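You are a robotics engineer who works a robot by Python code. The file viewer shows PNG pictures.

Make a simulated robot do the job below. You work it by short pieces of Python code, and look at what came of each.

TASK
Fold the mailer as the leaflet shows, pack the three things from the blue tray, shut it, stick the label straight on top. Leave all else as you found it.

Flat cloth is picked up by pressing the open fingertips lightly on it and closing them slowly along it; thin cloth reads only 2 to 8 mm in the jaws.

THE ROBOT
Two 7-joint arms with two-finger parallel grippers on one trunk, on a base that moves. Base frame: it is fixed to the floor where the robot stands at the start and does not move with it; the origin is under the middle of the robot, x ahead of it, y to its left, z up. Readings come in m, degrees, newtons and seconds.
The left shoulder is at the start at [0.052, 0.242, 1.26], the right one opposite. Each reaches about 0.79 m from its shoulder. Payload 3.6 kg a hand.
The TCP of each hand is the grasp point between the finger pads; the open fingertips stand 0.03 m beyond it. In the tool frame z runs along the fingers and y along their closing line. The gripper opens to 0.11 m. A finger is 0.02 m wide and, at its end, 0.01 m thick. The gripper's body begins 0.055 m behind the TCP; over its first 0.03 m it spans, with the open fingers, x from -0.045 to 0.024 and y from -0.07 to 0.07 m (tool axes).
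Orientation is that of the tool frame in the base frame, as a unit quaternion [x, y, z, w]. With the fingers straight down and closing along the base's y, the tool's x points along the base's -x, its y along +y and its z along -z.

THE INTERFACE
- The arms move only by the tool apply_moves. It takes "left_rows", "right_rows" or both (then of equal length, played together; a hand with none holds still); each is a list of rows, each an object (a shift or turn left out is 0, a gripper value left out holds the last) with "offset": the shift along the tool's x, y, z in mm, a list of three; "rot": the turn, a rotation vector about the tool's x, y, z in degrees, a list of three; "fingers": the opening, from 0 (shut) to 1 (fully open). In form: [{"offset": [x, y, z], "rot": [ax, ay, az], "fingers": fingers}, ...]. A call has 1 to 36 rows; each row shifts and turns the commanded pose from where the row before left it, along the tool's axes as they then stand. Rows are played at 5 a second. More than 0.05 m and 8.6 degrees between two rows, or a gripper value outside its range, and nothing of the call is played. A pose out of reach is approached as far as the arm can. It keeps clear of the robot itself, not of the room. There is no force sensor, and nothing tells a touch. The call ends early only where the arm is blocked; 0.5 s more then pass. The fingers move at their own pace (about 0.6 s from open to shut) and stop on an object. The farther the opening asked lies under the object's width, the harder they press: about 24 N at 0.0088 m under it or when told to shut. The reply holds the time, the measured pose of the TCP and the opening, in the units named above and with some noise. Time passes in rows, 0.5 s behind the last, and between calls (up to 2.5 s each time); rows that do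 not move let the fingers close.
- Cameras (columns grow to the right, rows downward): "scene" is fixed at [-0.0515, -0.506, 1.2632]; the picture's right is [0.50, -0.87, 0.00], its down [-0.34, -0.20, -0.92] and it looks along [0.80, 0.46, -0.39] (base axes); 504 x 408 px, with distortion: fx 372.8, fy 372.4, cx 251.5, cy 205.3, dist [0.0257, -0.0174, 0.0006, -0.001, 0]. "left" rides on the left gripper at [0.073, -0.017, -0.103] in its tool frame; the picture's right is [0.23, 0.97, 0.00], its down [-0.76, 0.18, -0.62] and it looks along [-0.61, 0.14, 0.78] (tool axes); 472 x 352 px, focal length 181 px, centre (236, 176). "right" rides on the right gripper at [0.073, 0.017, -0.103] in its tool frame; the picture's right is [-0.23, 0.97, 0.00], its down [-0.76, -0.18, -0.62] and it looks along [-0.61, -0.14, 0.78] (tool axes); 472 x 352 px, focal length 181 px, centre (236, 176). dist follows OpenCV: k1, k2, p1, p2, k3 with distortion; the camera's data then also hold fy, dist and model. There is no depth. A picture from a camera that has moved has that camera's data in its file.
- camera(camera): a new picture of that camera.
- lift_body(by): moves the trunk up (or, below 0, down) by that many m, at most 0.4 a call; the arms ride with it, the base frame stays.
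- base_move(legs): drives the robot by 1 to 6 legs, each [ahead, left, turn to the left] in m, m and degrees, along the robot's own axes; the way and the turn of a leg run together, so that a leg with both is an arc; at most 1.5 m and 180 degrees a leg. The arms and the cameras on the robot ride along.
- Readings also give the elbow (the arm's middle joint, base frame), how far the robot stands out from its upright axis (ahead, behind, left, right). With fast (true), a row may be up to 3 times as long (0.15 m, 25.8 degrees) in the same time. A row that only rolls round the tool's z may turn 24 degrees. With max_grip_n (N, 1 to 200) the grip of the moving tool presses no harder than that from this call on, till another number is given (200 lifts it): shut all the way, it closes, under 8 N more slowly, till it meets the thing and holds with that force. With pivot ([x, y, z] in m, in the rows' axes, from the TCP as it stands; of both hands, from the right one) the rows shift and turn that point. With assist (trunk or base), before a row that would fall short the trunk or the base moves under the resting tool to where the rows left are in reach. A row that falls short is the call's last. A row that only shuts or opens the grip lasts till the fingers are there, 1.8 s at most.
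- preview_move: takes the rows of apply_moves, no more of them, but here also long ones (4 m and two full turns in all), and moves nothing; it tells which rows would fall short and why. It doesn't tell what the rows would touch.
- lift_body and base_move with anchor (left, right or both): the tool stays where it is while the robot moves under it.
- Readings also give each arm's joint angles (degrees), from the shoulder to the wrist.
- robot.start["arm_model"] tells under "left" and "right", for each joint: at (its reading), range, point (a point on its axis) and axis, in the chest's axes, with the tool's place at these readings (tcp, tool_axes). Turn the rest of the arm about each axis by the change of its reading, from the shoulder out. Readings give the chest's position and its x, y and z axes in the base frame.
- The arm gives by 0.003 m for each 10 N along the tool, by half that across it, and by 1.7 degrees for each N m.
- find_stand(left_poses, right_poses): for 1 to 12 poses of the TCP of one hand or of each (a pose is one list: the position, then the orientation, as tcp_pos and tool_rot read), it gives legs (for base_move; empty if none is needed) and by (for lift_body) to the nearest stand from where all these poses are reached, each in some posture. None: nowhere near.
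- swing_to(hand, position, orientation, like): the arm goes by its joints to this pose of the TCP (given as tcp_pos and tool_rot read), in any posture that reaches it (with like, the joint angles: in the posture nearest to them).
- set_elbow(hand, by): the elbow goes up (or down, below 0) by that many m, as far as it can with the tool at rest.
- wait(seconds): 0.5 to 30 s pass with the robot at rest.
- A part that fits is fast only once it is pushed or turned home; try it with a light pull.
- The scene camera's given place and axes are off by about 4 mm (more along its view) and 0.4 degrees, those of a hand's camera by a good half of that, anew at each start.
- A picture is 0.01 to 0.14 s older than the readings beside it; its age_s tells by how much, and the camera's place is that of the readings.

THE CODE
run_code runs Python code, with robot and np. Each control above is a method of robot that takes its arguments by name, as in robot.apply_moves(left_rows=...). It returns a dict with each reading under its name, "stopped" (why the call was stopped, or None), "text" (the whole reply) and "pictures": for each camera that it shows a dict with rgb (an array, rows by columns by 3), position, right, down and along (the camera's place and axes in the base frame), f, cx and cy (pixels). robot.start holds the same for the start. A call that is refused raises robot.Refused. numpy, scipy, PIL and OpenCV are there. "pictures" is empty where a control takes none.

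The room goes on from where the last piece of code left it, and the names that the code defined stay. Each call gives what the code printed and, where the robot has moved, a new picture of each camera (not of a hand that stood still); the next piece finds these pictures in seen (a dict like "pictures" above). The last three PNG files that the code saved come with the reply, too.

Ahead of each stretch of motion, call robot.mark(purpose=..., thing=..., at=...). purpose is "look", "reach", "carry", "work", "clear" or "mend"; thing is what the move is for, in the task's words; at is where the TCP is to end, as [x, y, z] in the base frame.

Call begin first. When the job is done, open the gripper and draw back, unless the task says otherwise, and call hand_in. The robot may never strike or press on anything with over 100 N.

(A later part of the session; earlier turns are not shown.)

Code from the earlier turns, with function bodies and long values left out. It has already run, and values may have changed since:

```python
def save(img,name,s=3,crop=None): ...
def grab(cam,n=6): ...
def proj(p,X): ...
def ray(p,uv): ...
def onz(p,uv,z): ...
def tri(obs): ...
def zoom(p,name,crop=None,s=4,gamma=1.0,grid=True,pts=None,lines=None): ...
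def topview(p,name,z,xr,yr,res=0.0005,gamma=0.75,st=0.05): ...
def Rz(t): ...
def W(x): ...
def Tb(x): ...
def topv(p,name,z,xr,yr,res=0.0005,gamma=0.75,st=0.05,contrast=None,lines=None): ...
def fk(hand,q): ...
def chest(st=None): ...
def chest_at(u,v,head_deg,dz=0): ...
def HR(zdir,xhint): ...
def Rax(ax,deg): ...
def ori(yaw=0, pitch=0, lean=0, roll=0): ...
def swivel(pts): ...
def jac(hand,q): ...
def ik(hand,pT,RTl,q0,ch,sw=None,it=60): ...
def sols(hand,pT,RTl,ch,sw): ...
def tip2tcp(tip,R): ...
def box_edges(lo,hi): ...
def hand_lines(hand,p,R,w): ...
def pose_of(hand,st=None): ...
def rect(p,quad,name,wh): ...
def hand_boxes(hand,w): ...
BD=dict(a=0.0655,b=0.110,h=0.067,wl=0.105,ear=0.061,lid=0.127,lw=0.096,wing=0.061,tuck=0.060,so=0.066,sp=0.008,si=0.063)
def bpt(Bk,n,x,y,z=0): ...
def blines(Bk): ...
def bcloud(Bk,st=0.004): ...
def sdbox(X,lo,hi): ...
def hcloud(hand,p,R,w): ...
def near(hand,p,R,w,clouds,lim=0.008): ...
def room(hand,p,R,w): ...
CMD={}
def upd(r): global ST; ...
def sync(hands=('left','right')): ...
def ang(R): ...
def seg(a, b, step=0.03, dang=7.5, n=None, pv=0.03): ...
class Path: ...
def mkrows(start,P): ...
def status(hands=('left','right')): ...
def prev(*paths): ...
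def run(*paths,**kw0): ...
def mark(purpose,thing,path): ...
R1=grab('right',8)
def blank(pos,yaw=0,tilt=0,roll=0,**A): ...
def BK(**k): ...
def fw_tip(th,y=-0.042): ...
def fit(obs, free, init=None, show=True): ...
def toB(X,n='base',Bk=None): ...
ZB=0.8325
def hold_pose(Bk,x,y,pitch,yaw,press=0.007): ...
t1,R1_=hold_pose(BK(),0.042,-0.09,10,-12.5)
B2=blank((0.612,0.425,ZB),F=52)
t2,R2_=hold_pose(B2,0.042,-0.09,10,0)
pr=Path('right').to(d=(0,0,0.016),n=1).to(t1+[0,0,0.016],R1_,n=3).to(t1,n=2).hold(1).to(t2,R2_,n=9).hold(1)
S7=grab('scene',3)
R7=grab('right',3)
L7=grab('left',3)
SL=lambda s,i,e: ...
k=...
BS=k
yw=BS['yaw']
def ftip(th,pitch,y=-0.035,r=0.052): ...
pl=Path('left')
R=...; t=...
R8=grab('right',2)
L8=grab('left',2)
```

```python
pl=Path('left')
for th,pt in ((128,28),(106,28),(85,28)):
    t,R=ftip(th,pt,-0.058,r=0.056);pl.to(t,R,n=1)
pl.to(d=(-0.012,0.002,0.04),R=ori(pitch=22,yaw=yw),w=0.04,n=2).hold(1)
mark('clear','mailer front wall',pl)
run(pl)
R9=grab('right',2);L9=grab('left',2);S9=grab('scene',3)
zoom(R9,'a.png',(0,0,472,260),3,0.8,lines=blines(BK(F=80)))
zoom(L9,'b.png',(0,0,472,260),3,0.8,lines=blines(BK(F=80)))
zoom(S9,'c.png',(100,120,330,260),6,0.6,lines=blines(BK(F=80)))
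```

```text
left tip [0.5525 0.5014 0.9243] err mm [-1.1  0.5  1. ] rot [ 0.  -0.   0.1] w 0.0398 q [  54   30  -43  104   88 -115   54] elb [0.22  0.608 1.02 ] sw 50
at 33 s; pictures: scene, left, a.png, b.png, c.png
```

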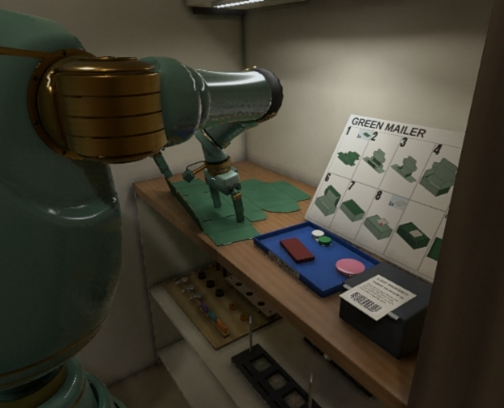

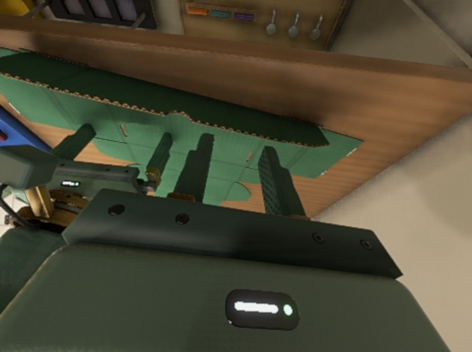

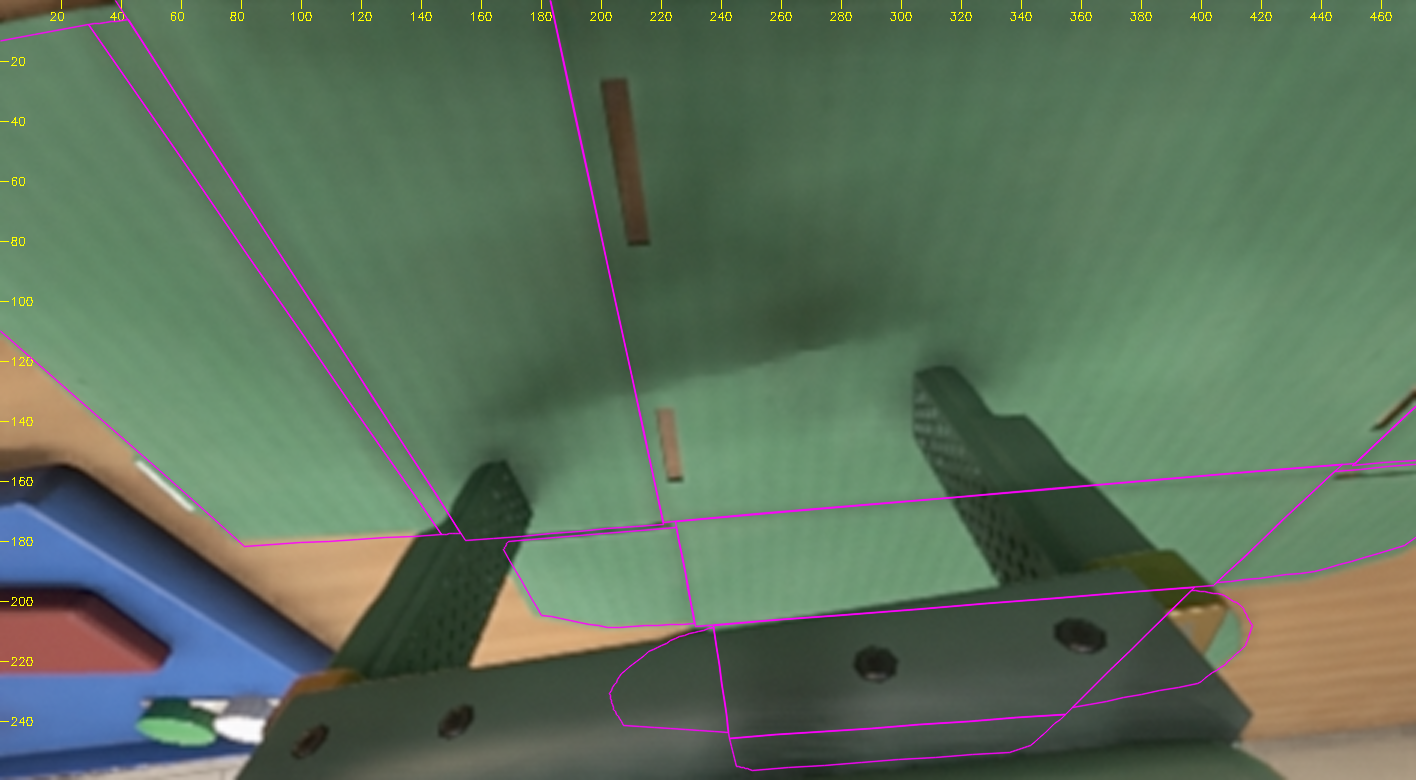

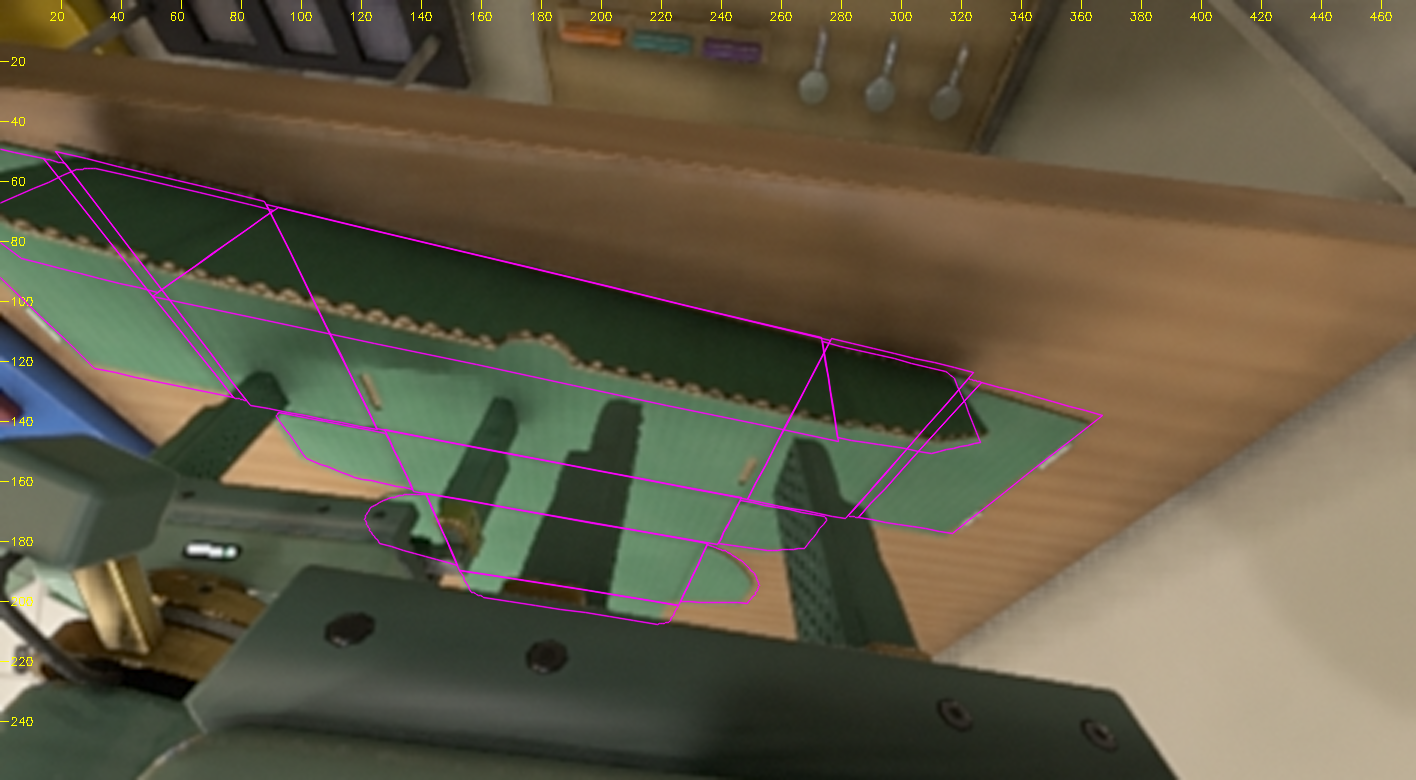

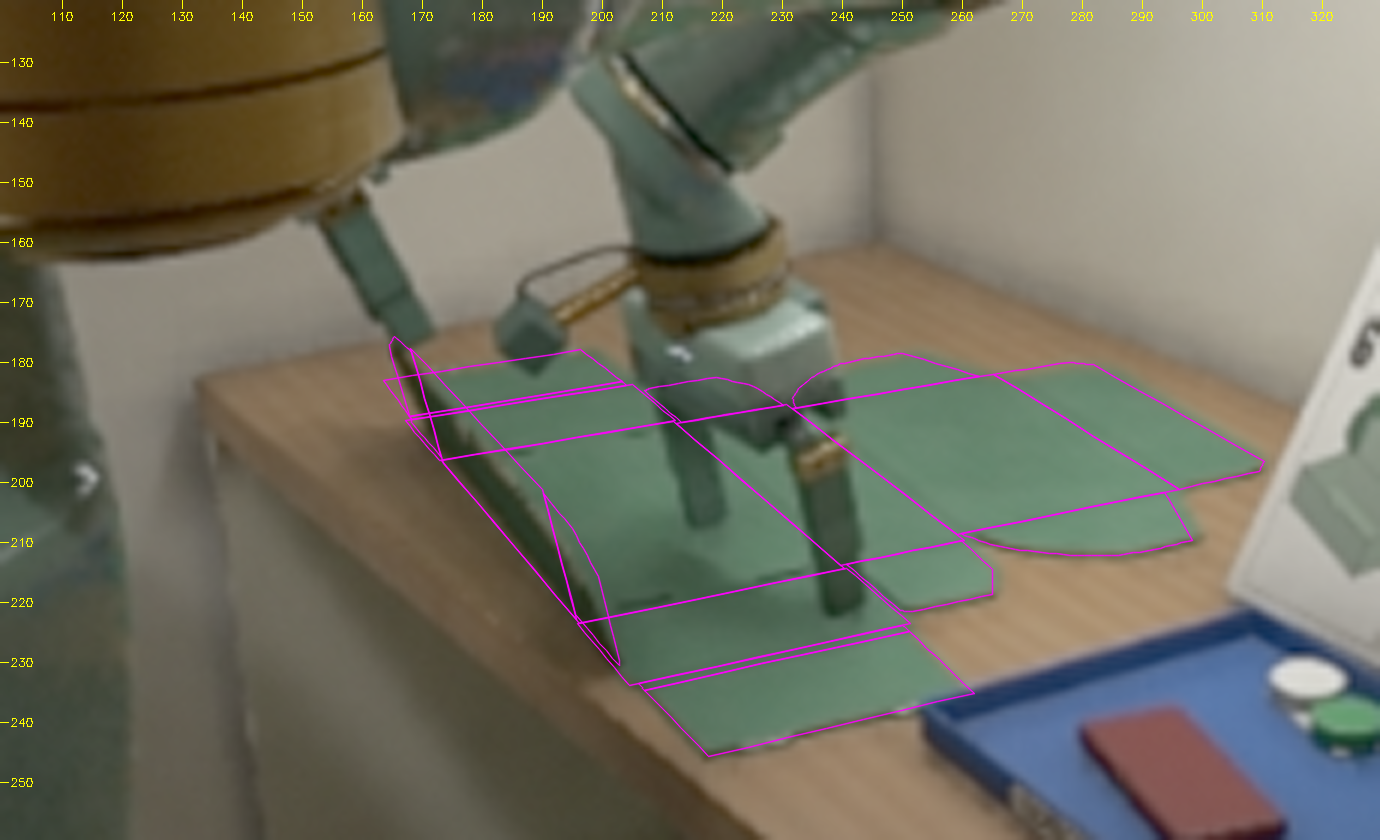

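```python
zoom(L9,'a.png',(230,90,380,190),9,0.7,lines=blines(BK(F=72)))
zoom(L8,'b.png',(240,90,450,200),7,0.7,lines=blines(BK(F=143)))
B_=BK(F=143)
k=fit([(R8,(204,130),'F',BD['h'],0.105,-0.003),(R8,(397,115),'F',BD['h'],0.0115,-0.003),(R8,(441,111),'F',BD['h'],-0.0115,-0.003)],['F'],dict(F=143))
k=fit([(R8,(55,95),'FR',BD['ear'],-0.048,-0.003),(R8,(128,125),'FR',0.036,-0.061,-0.003)],['FR'],k)
topv(R1,'c.png',0.8325,(0.52,0.64),(0.27,0.42),0.00013,contrast=1,st=0.01)
```

```text
{'F': np.float64(144.9)} res [ 2.4  1.4 -3.  -1.4  1.2 -1.9]
{'FR': np.float64(-18.6)} res [-0.6  4.1 -0.1  2.9]
at 33 s; pictures: a.png, b.png, c.png
```

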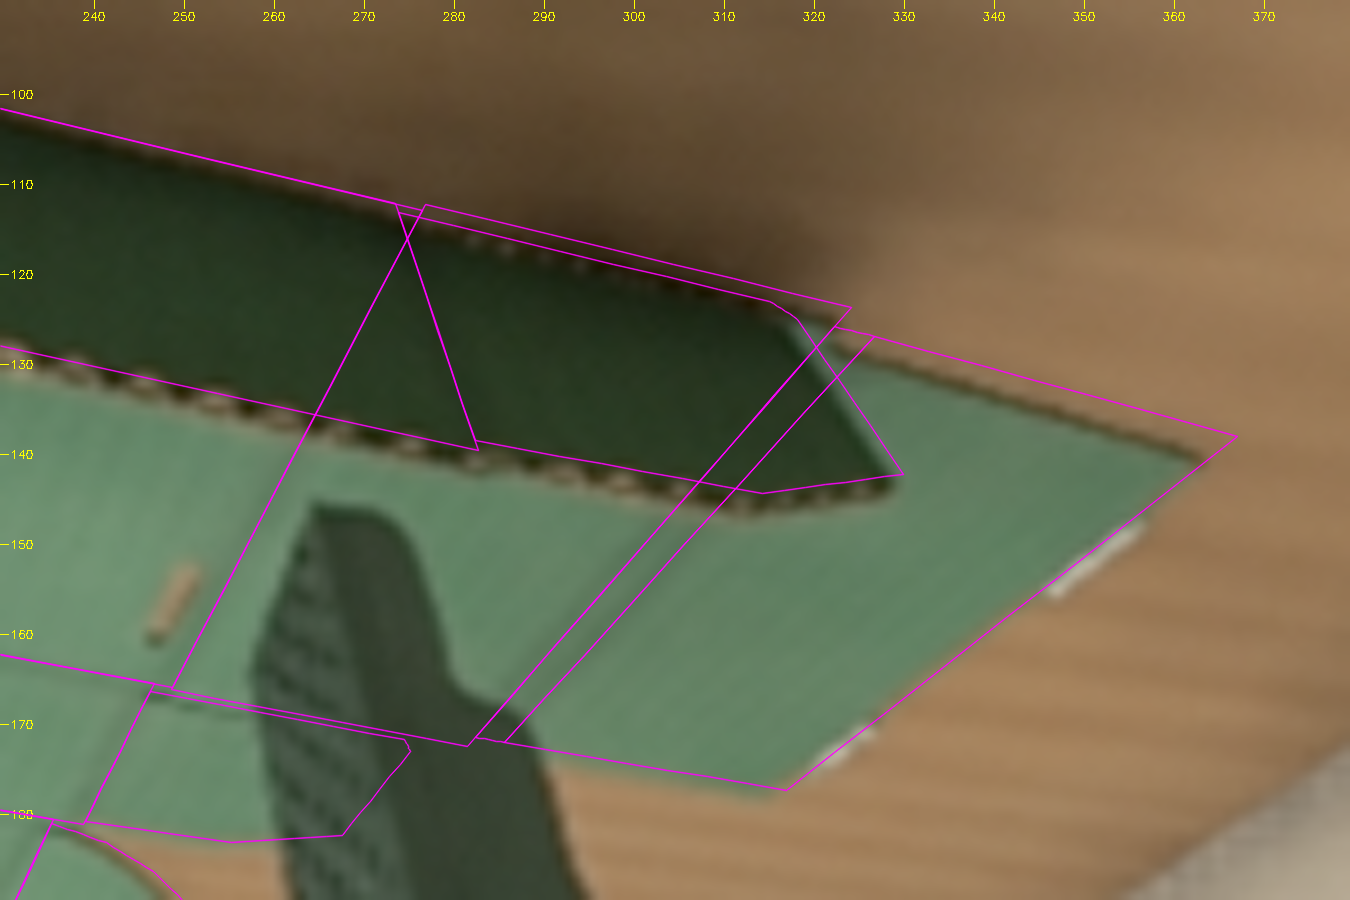

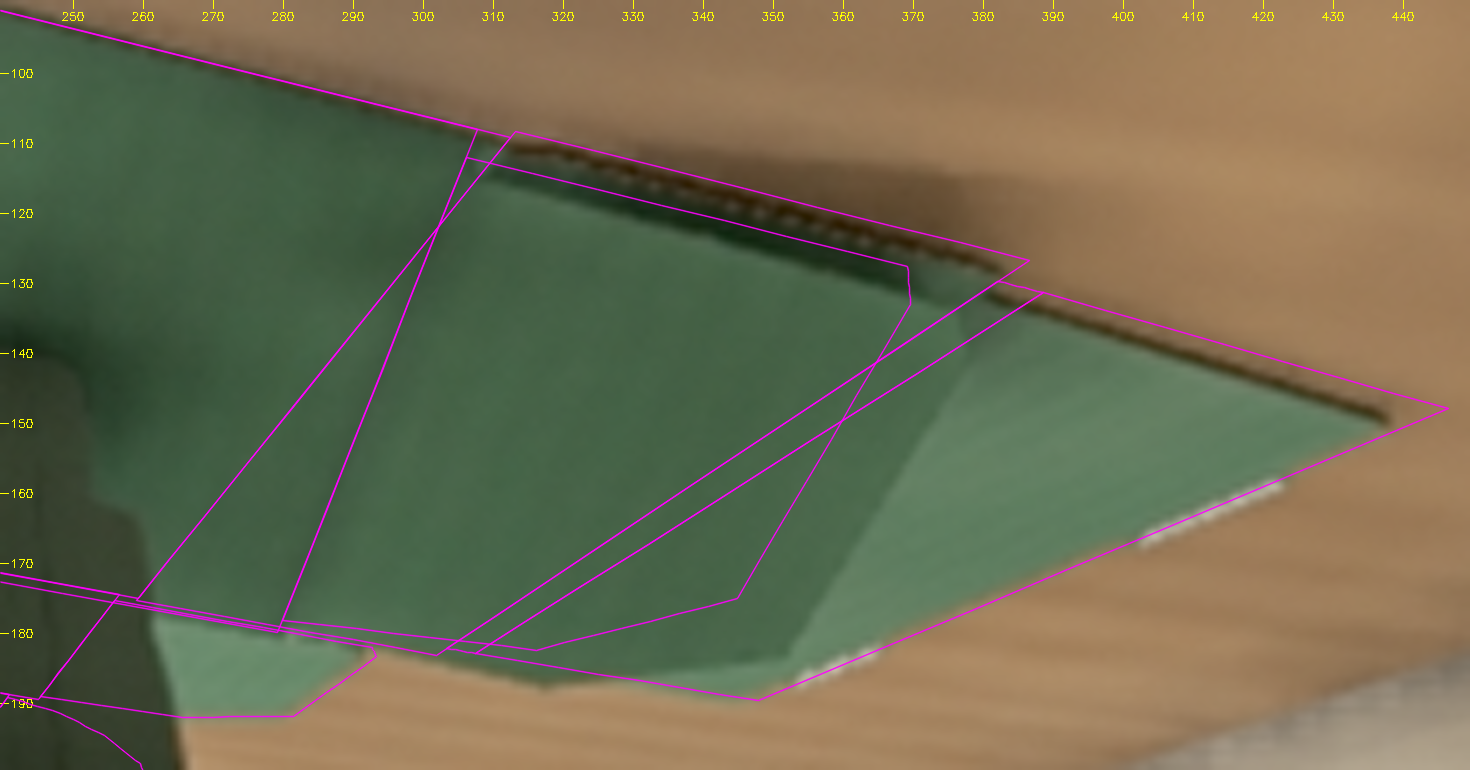

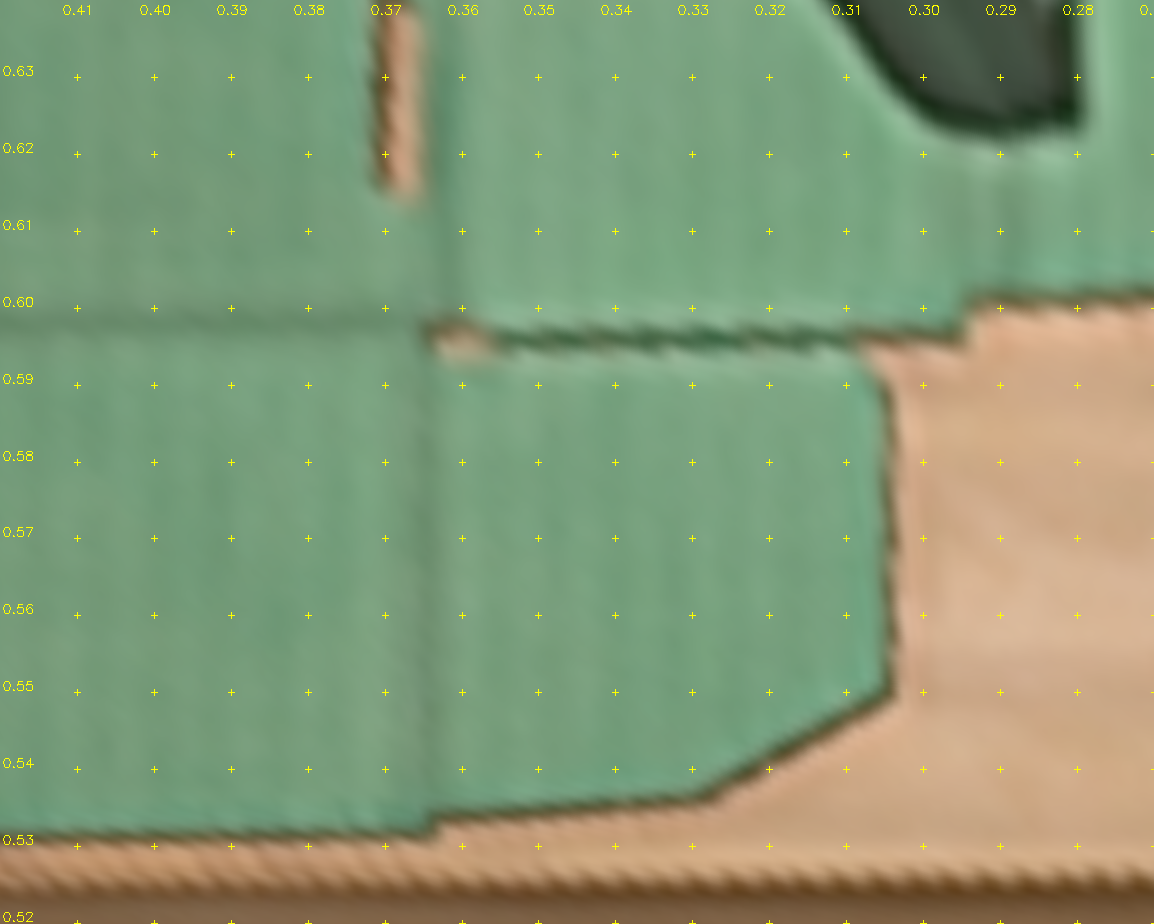

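```python
pl=Path('left')
t,R=ftip(68,30,-0.058);pl.via([t+[-0.012,0,0.02],t+[-0.002,0,0]],R,w=0.0,n=3)
for th,pt in ((84,30),(100,30),(116,29),(132,28),(146,27),(158,26),(168,25),(177,24),(184,23)):
    t,R=ftip(th,pt,-0.058);pl.to(t,R,n=1)
print(t.round(4),near('left',*pl.cur,hcloud('right',*CMD['right']),0.04),near('right',*CMD['right'],{'F':bcloud(BK(F=170))['F']},0.02))
pl.hold(2)
mark('work','mailer front wall',pl)
run(pl)
R8=grab('right',2);L8=grab('left',2);S8=grab('scene',3)
zoom(R8,'a.png',(0,0,472,260),3,0.8,lines=blines(BK(F=175)))
zoom(L8,'b.png',(0,0,472,260),3,0.8,lines=blines(BK(F=175)))
zoom(S8,'c.png',(100,120,330,260),6,0.6)
```

```text
[0.6433 0.4876 0.8363] [('body', 'finp', np.float64(23.7)), ('back', 'finp', np.float64(23.6)), ('body', 'body', np.float64(23.2)), ('back', 'body', np.float64(20.9)), ('back', 'back', np.float64(27.1))] [('tipp', 'F', np.float64(7.0)), ('finp', 'F', np.float64(8.1))]
left tip [0.6448 0.4877 0.8498] err mm [ 1.4  0.1 13.5] rot [-0.1 -1.6 -0.2] w 0.0001 q [ 55  15 -44  76  68 -94  32] elb [0.274 0.543 1.005] sw 44
at 37 s; pictures: scene, left, a.png, b.png, c.png
```

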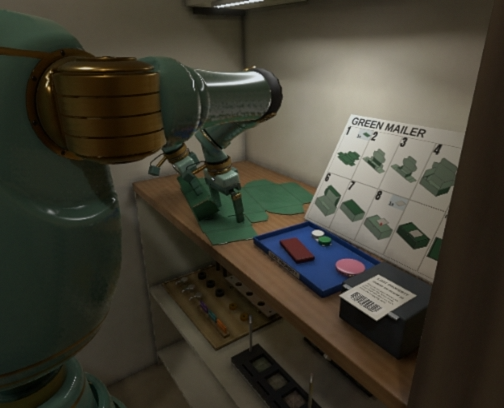

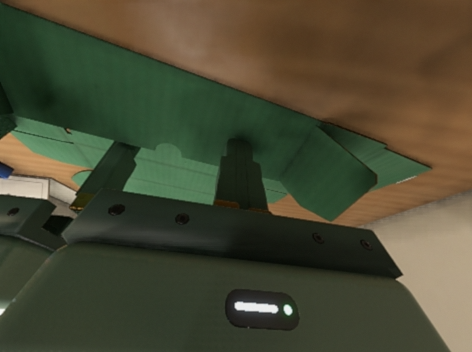

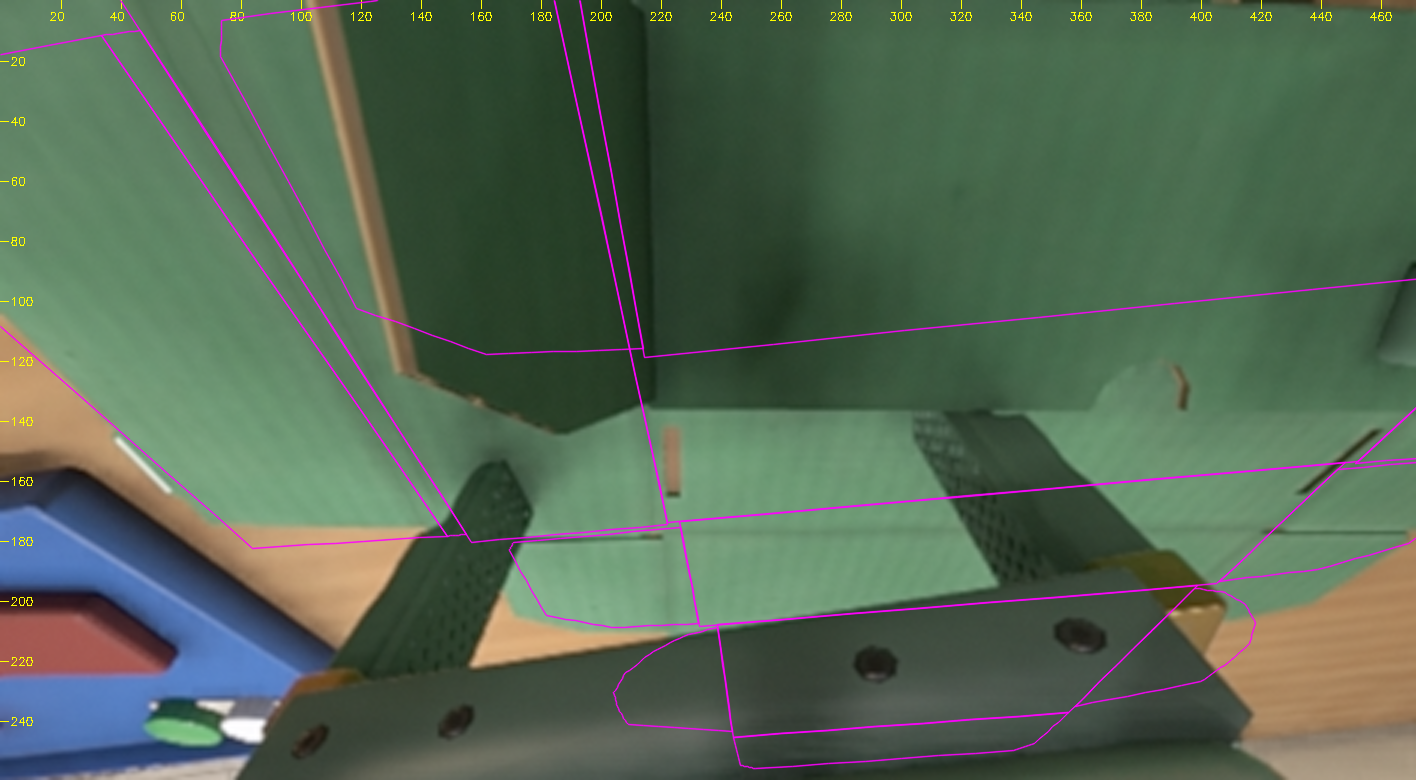

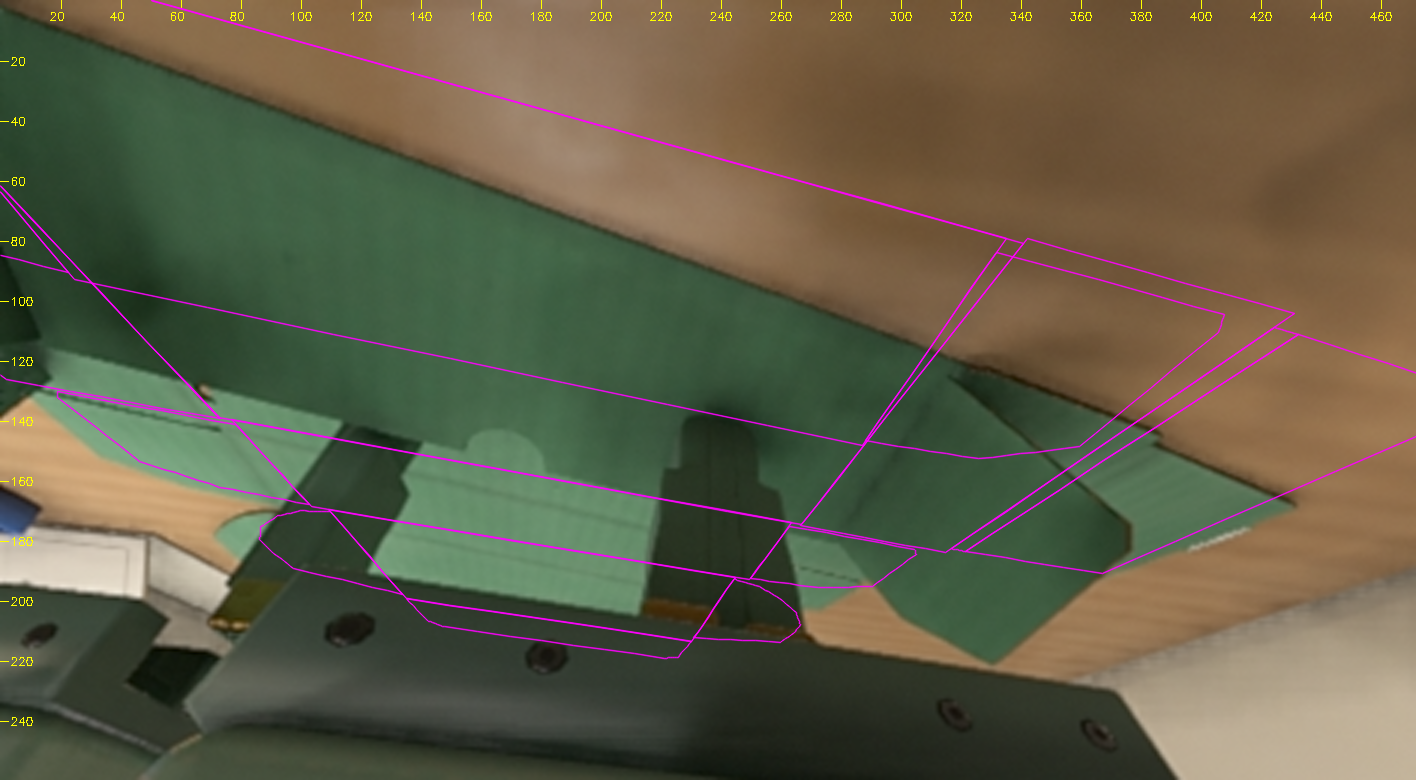

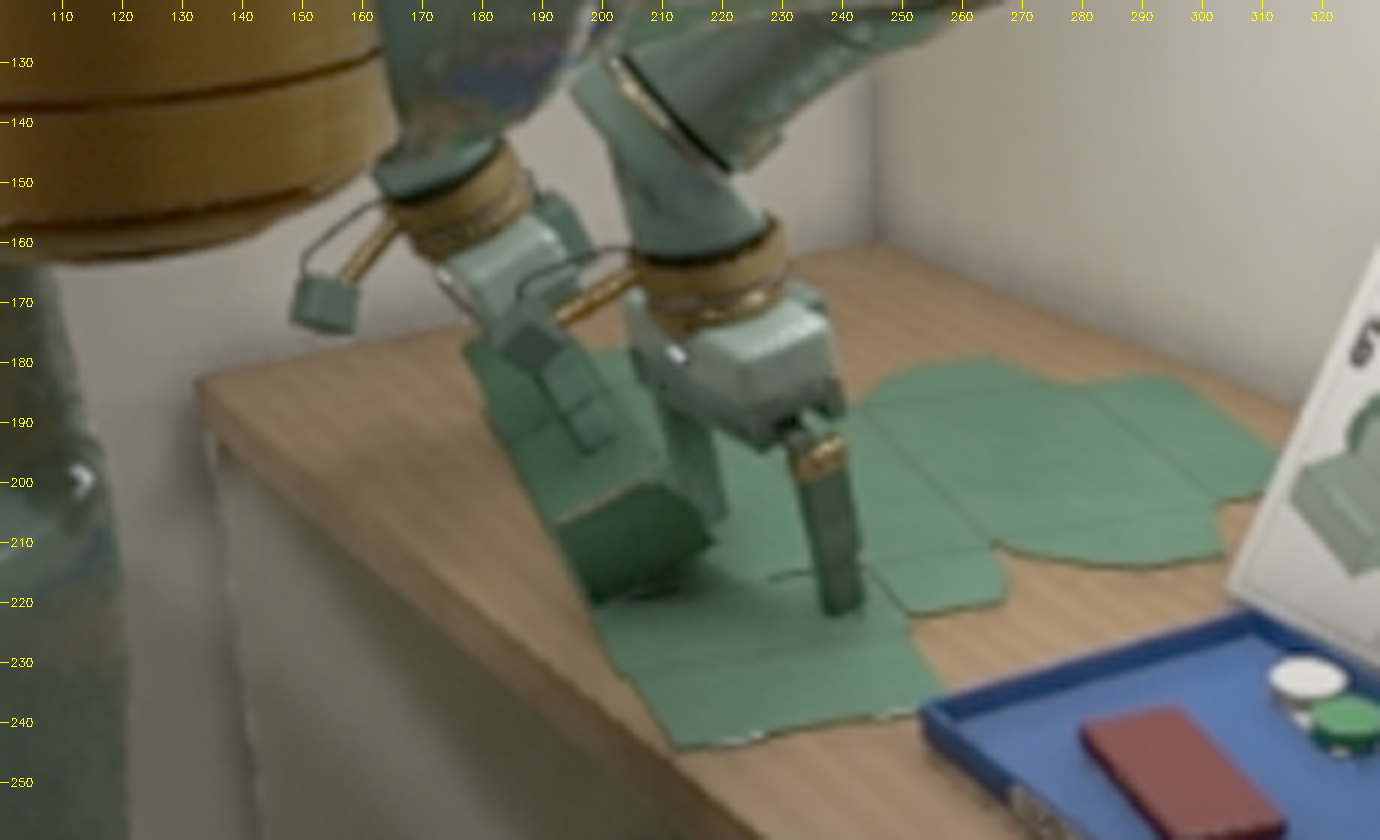

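```python
k=fit([(R8,(223.5,142),*SL(-1,1,0)),(R8,(224,164.5),*SL(-1,1,1)),(R8,(459.5,143),*SL(1,1,0)),(R8,(432.5,164),*SL(1,1,1)),(R8,(70,174),'IR',BD['si'],0.059),(L8,(431.5,168),'IL',BD['si'],0.059),(R8,(218,136),'F',BD['h'],0.105,-0.002),(R8,(134,124),'FR',BD['ear'],-0.048,-0.002),(R8,(364,136),'F',BD['h'],0.0115,-0.002)],['u','v','yaw','F','FR'],dict(yaw=-14,F=155,FR=-60))
BS.update(pos=k['pos'],yaw=k['yaw']);yw=BS['yaw']
pl=Path('left');y0=toB(pl.tip,'F',BK(F=155))[1];print(y0)
for th,pt in ((150,25),(128,27),(106,27),(85,27)):
    t,R=ftip(th,pt,y0,r=0.052);pl.to(t,R,n=1)
pl.to(d=(-0.008,0.004,0.042),R=ori(pitch=22,yaw=yw),w=0.04,n=2).hold(1)
mark('clear','mailer front wall',pl)
run(pl)
R9=grab('right',2);L9=grab('left',2);S9=grab('scene',3)
zoom(R9,'a.png',(0,0,472,260),3,0.8,lines=blines(BK(F=78)))
zoom(L9,'b.png',(0,0,472,260),3,0.8,lines=blines(BK(F=78)))
zoom(S9,'c.png',(100,120,330,260),6,0.6,lines=blines(BK(F=78)))
```

```text
{'u': np.float64(656.5), 'v': np.float64(429.9), 'yaw': np.float64(-15.3), 'F': np.float64(159.1), 'FR': np.float64(-62.4)} res [ 0.2  0.1  0.   0.  -3.3  0.1 -1.1 -0.   1.3  0.   1.1 -1.5  1.8 -0.7  0.1 -0.8 -1.4  0.2]
-0.0522177336619663
left tip [0.5825 0.5063 0.9213] err mm [-1.2  0.5 -0.1] rot [ 0.2 -0.2 -0. ] w 0.0396 q [  56   26  -42   95   87 -112   40] elb [0.237 0.595 1.026] sw 48
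at 39 s; pictures: scene, left, a.png, b.png, c.png
```

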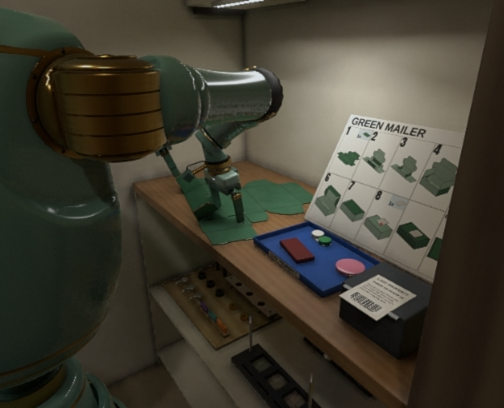

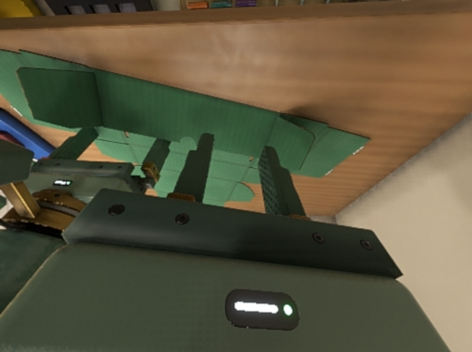

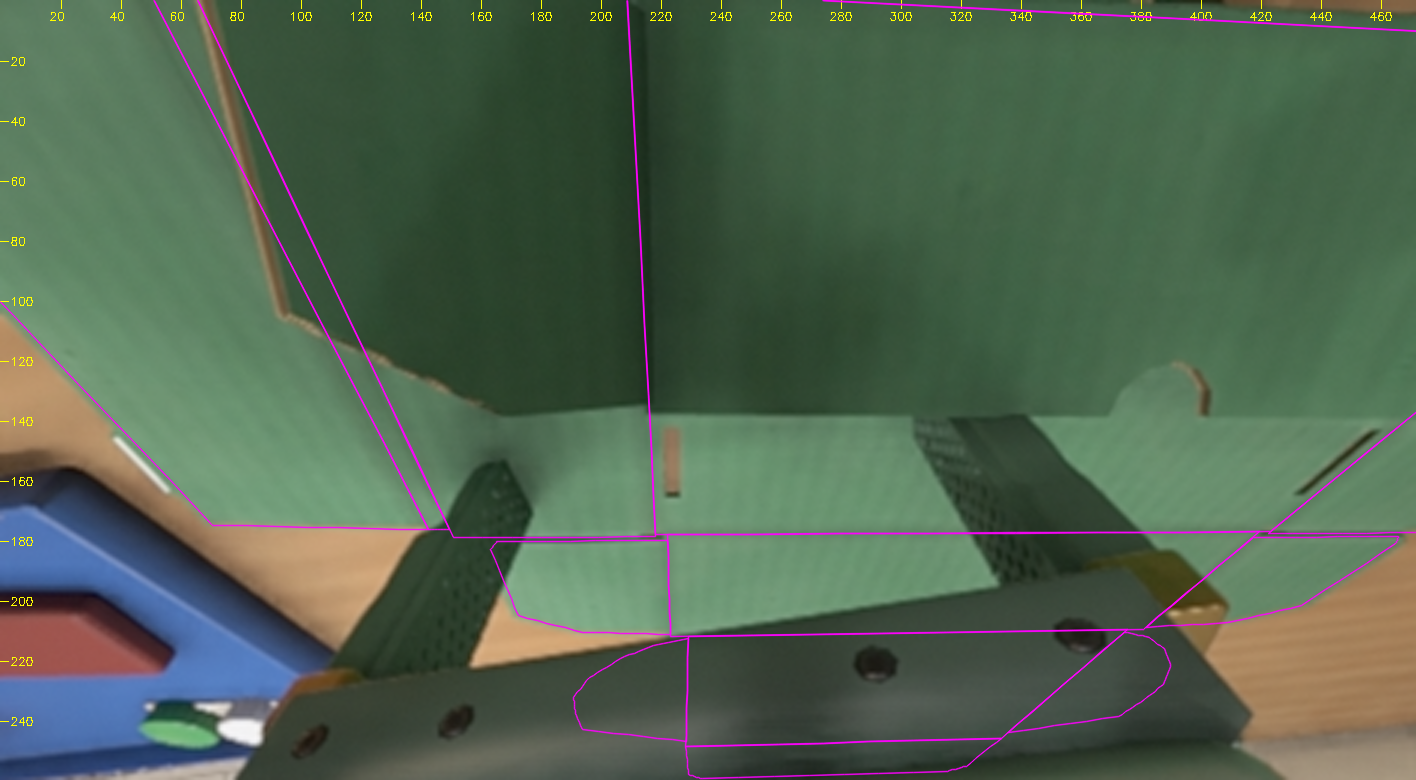

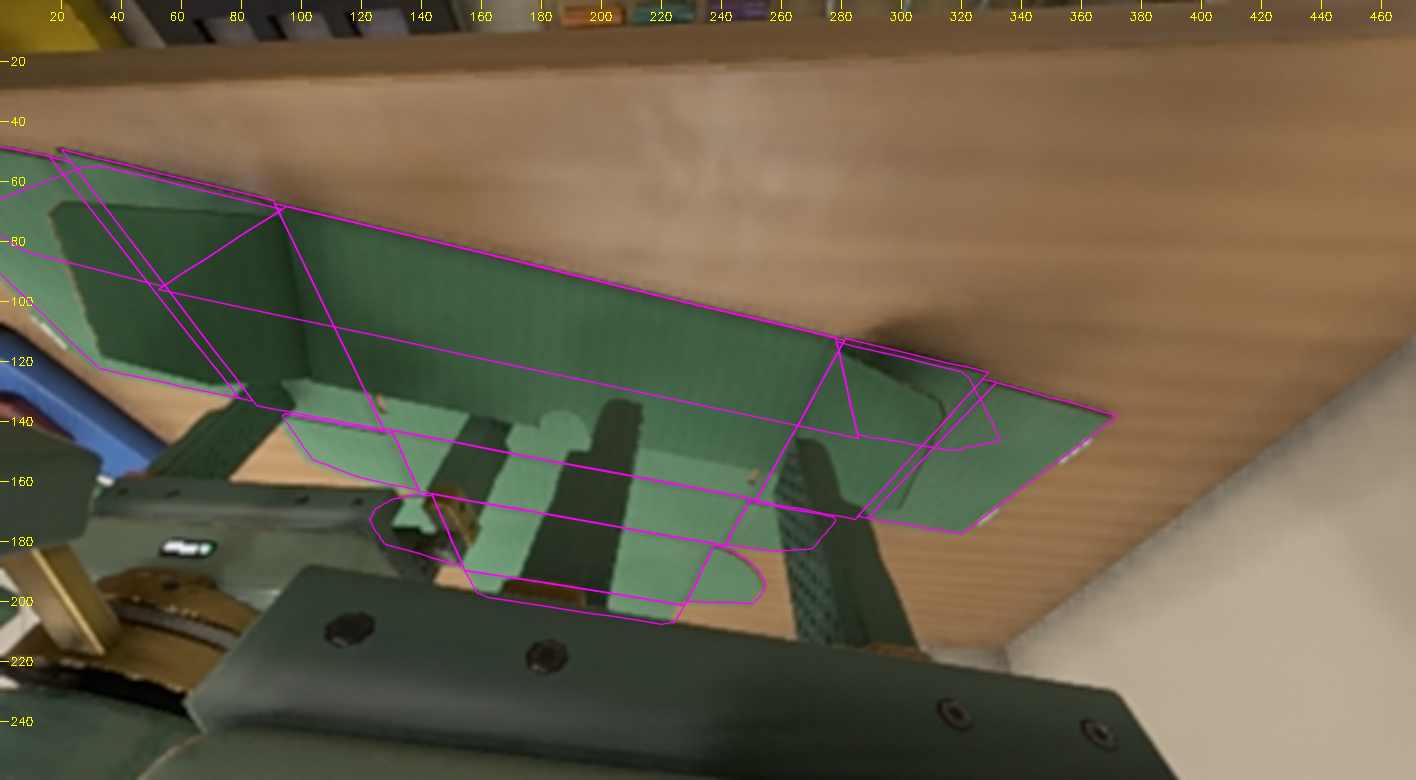

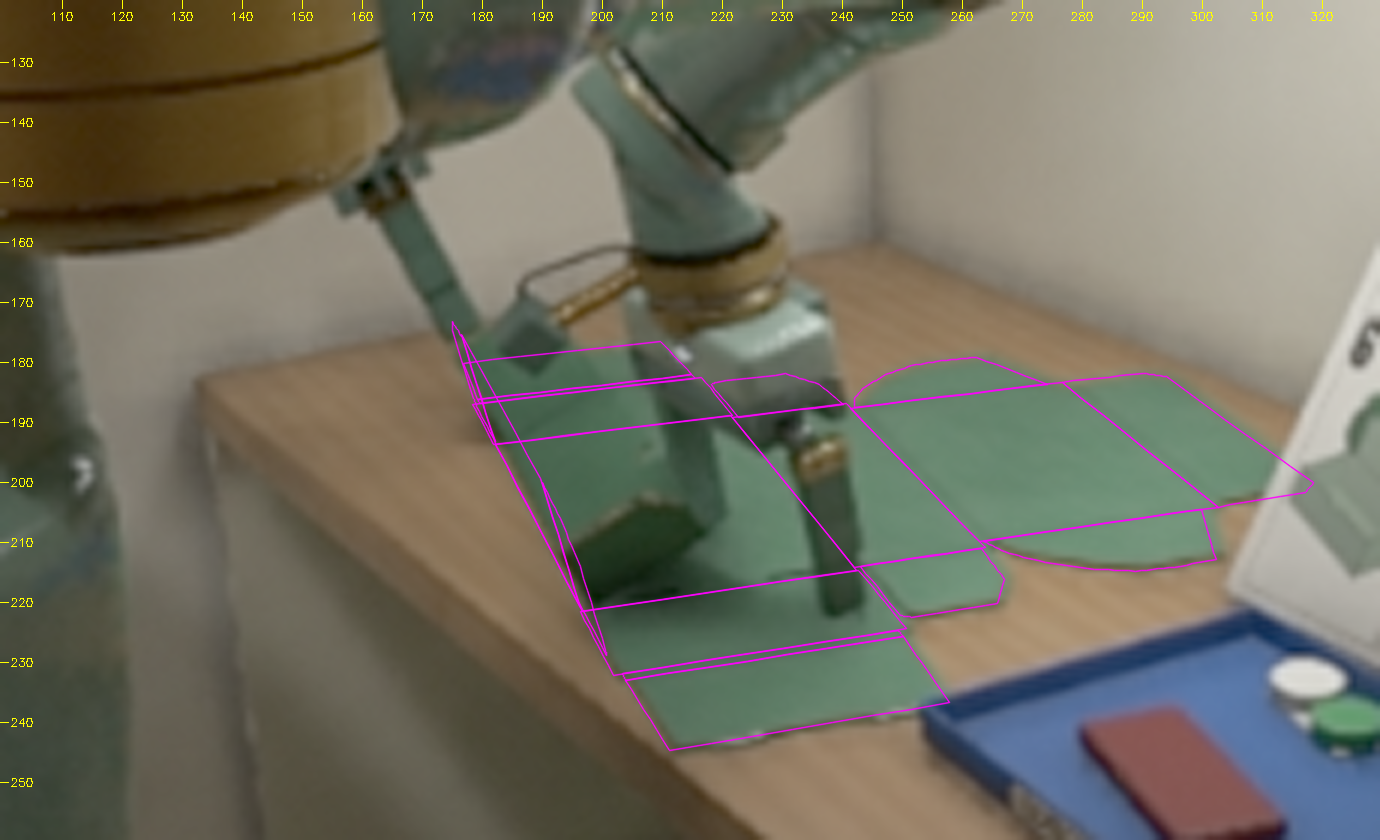

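```python
k=fit([(R9,(215.5,137),'F',BD['h'],0.105,-0.002),(R9,(94,105),'FR',BD['ear'],-0.048,-0.002),(R9,(370,138),'F',BD['h'],0.0115,-0.002),(R9,(166,138),'FR',0.036,-0.061,-0.002),(L9,(33,118),'FR',BD['ear'],-0.048,-0.002),(L9,(299.5,169),'FL',BD['ear'],0.048,-0.002)],['F','FR','FL'],dict(F=152,FR=-50,FL=-50))
r=robot.wait(seconds=4);upd(r)
R10=grab('right',3);L10=grab('left',6)
print(np.abs(R10['f32']-R9['f32']).mean())
zoom(R10,'a.png',(0,0,472,260),3,0.8,lines=blines(blank(**k)))
zoom(L10,'b.png',(0,40,150,150),10,0.55)
zoom(L10,'c.png',(240,90,380,190),10,0.55)
```

```text
{'F': np.float64(153.3), 'FR': np.float64(-47.9), 'FL': np.float64(-52.7)} res [ 3.8  0.8  0.3  0.1  0.3  1.  -0.1 -0.8  0.8 -1.5  0.2  0.7]
5.011505
at 43 s; pictures: scene, a.png, b.png, c.png
```

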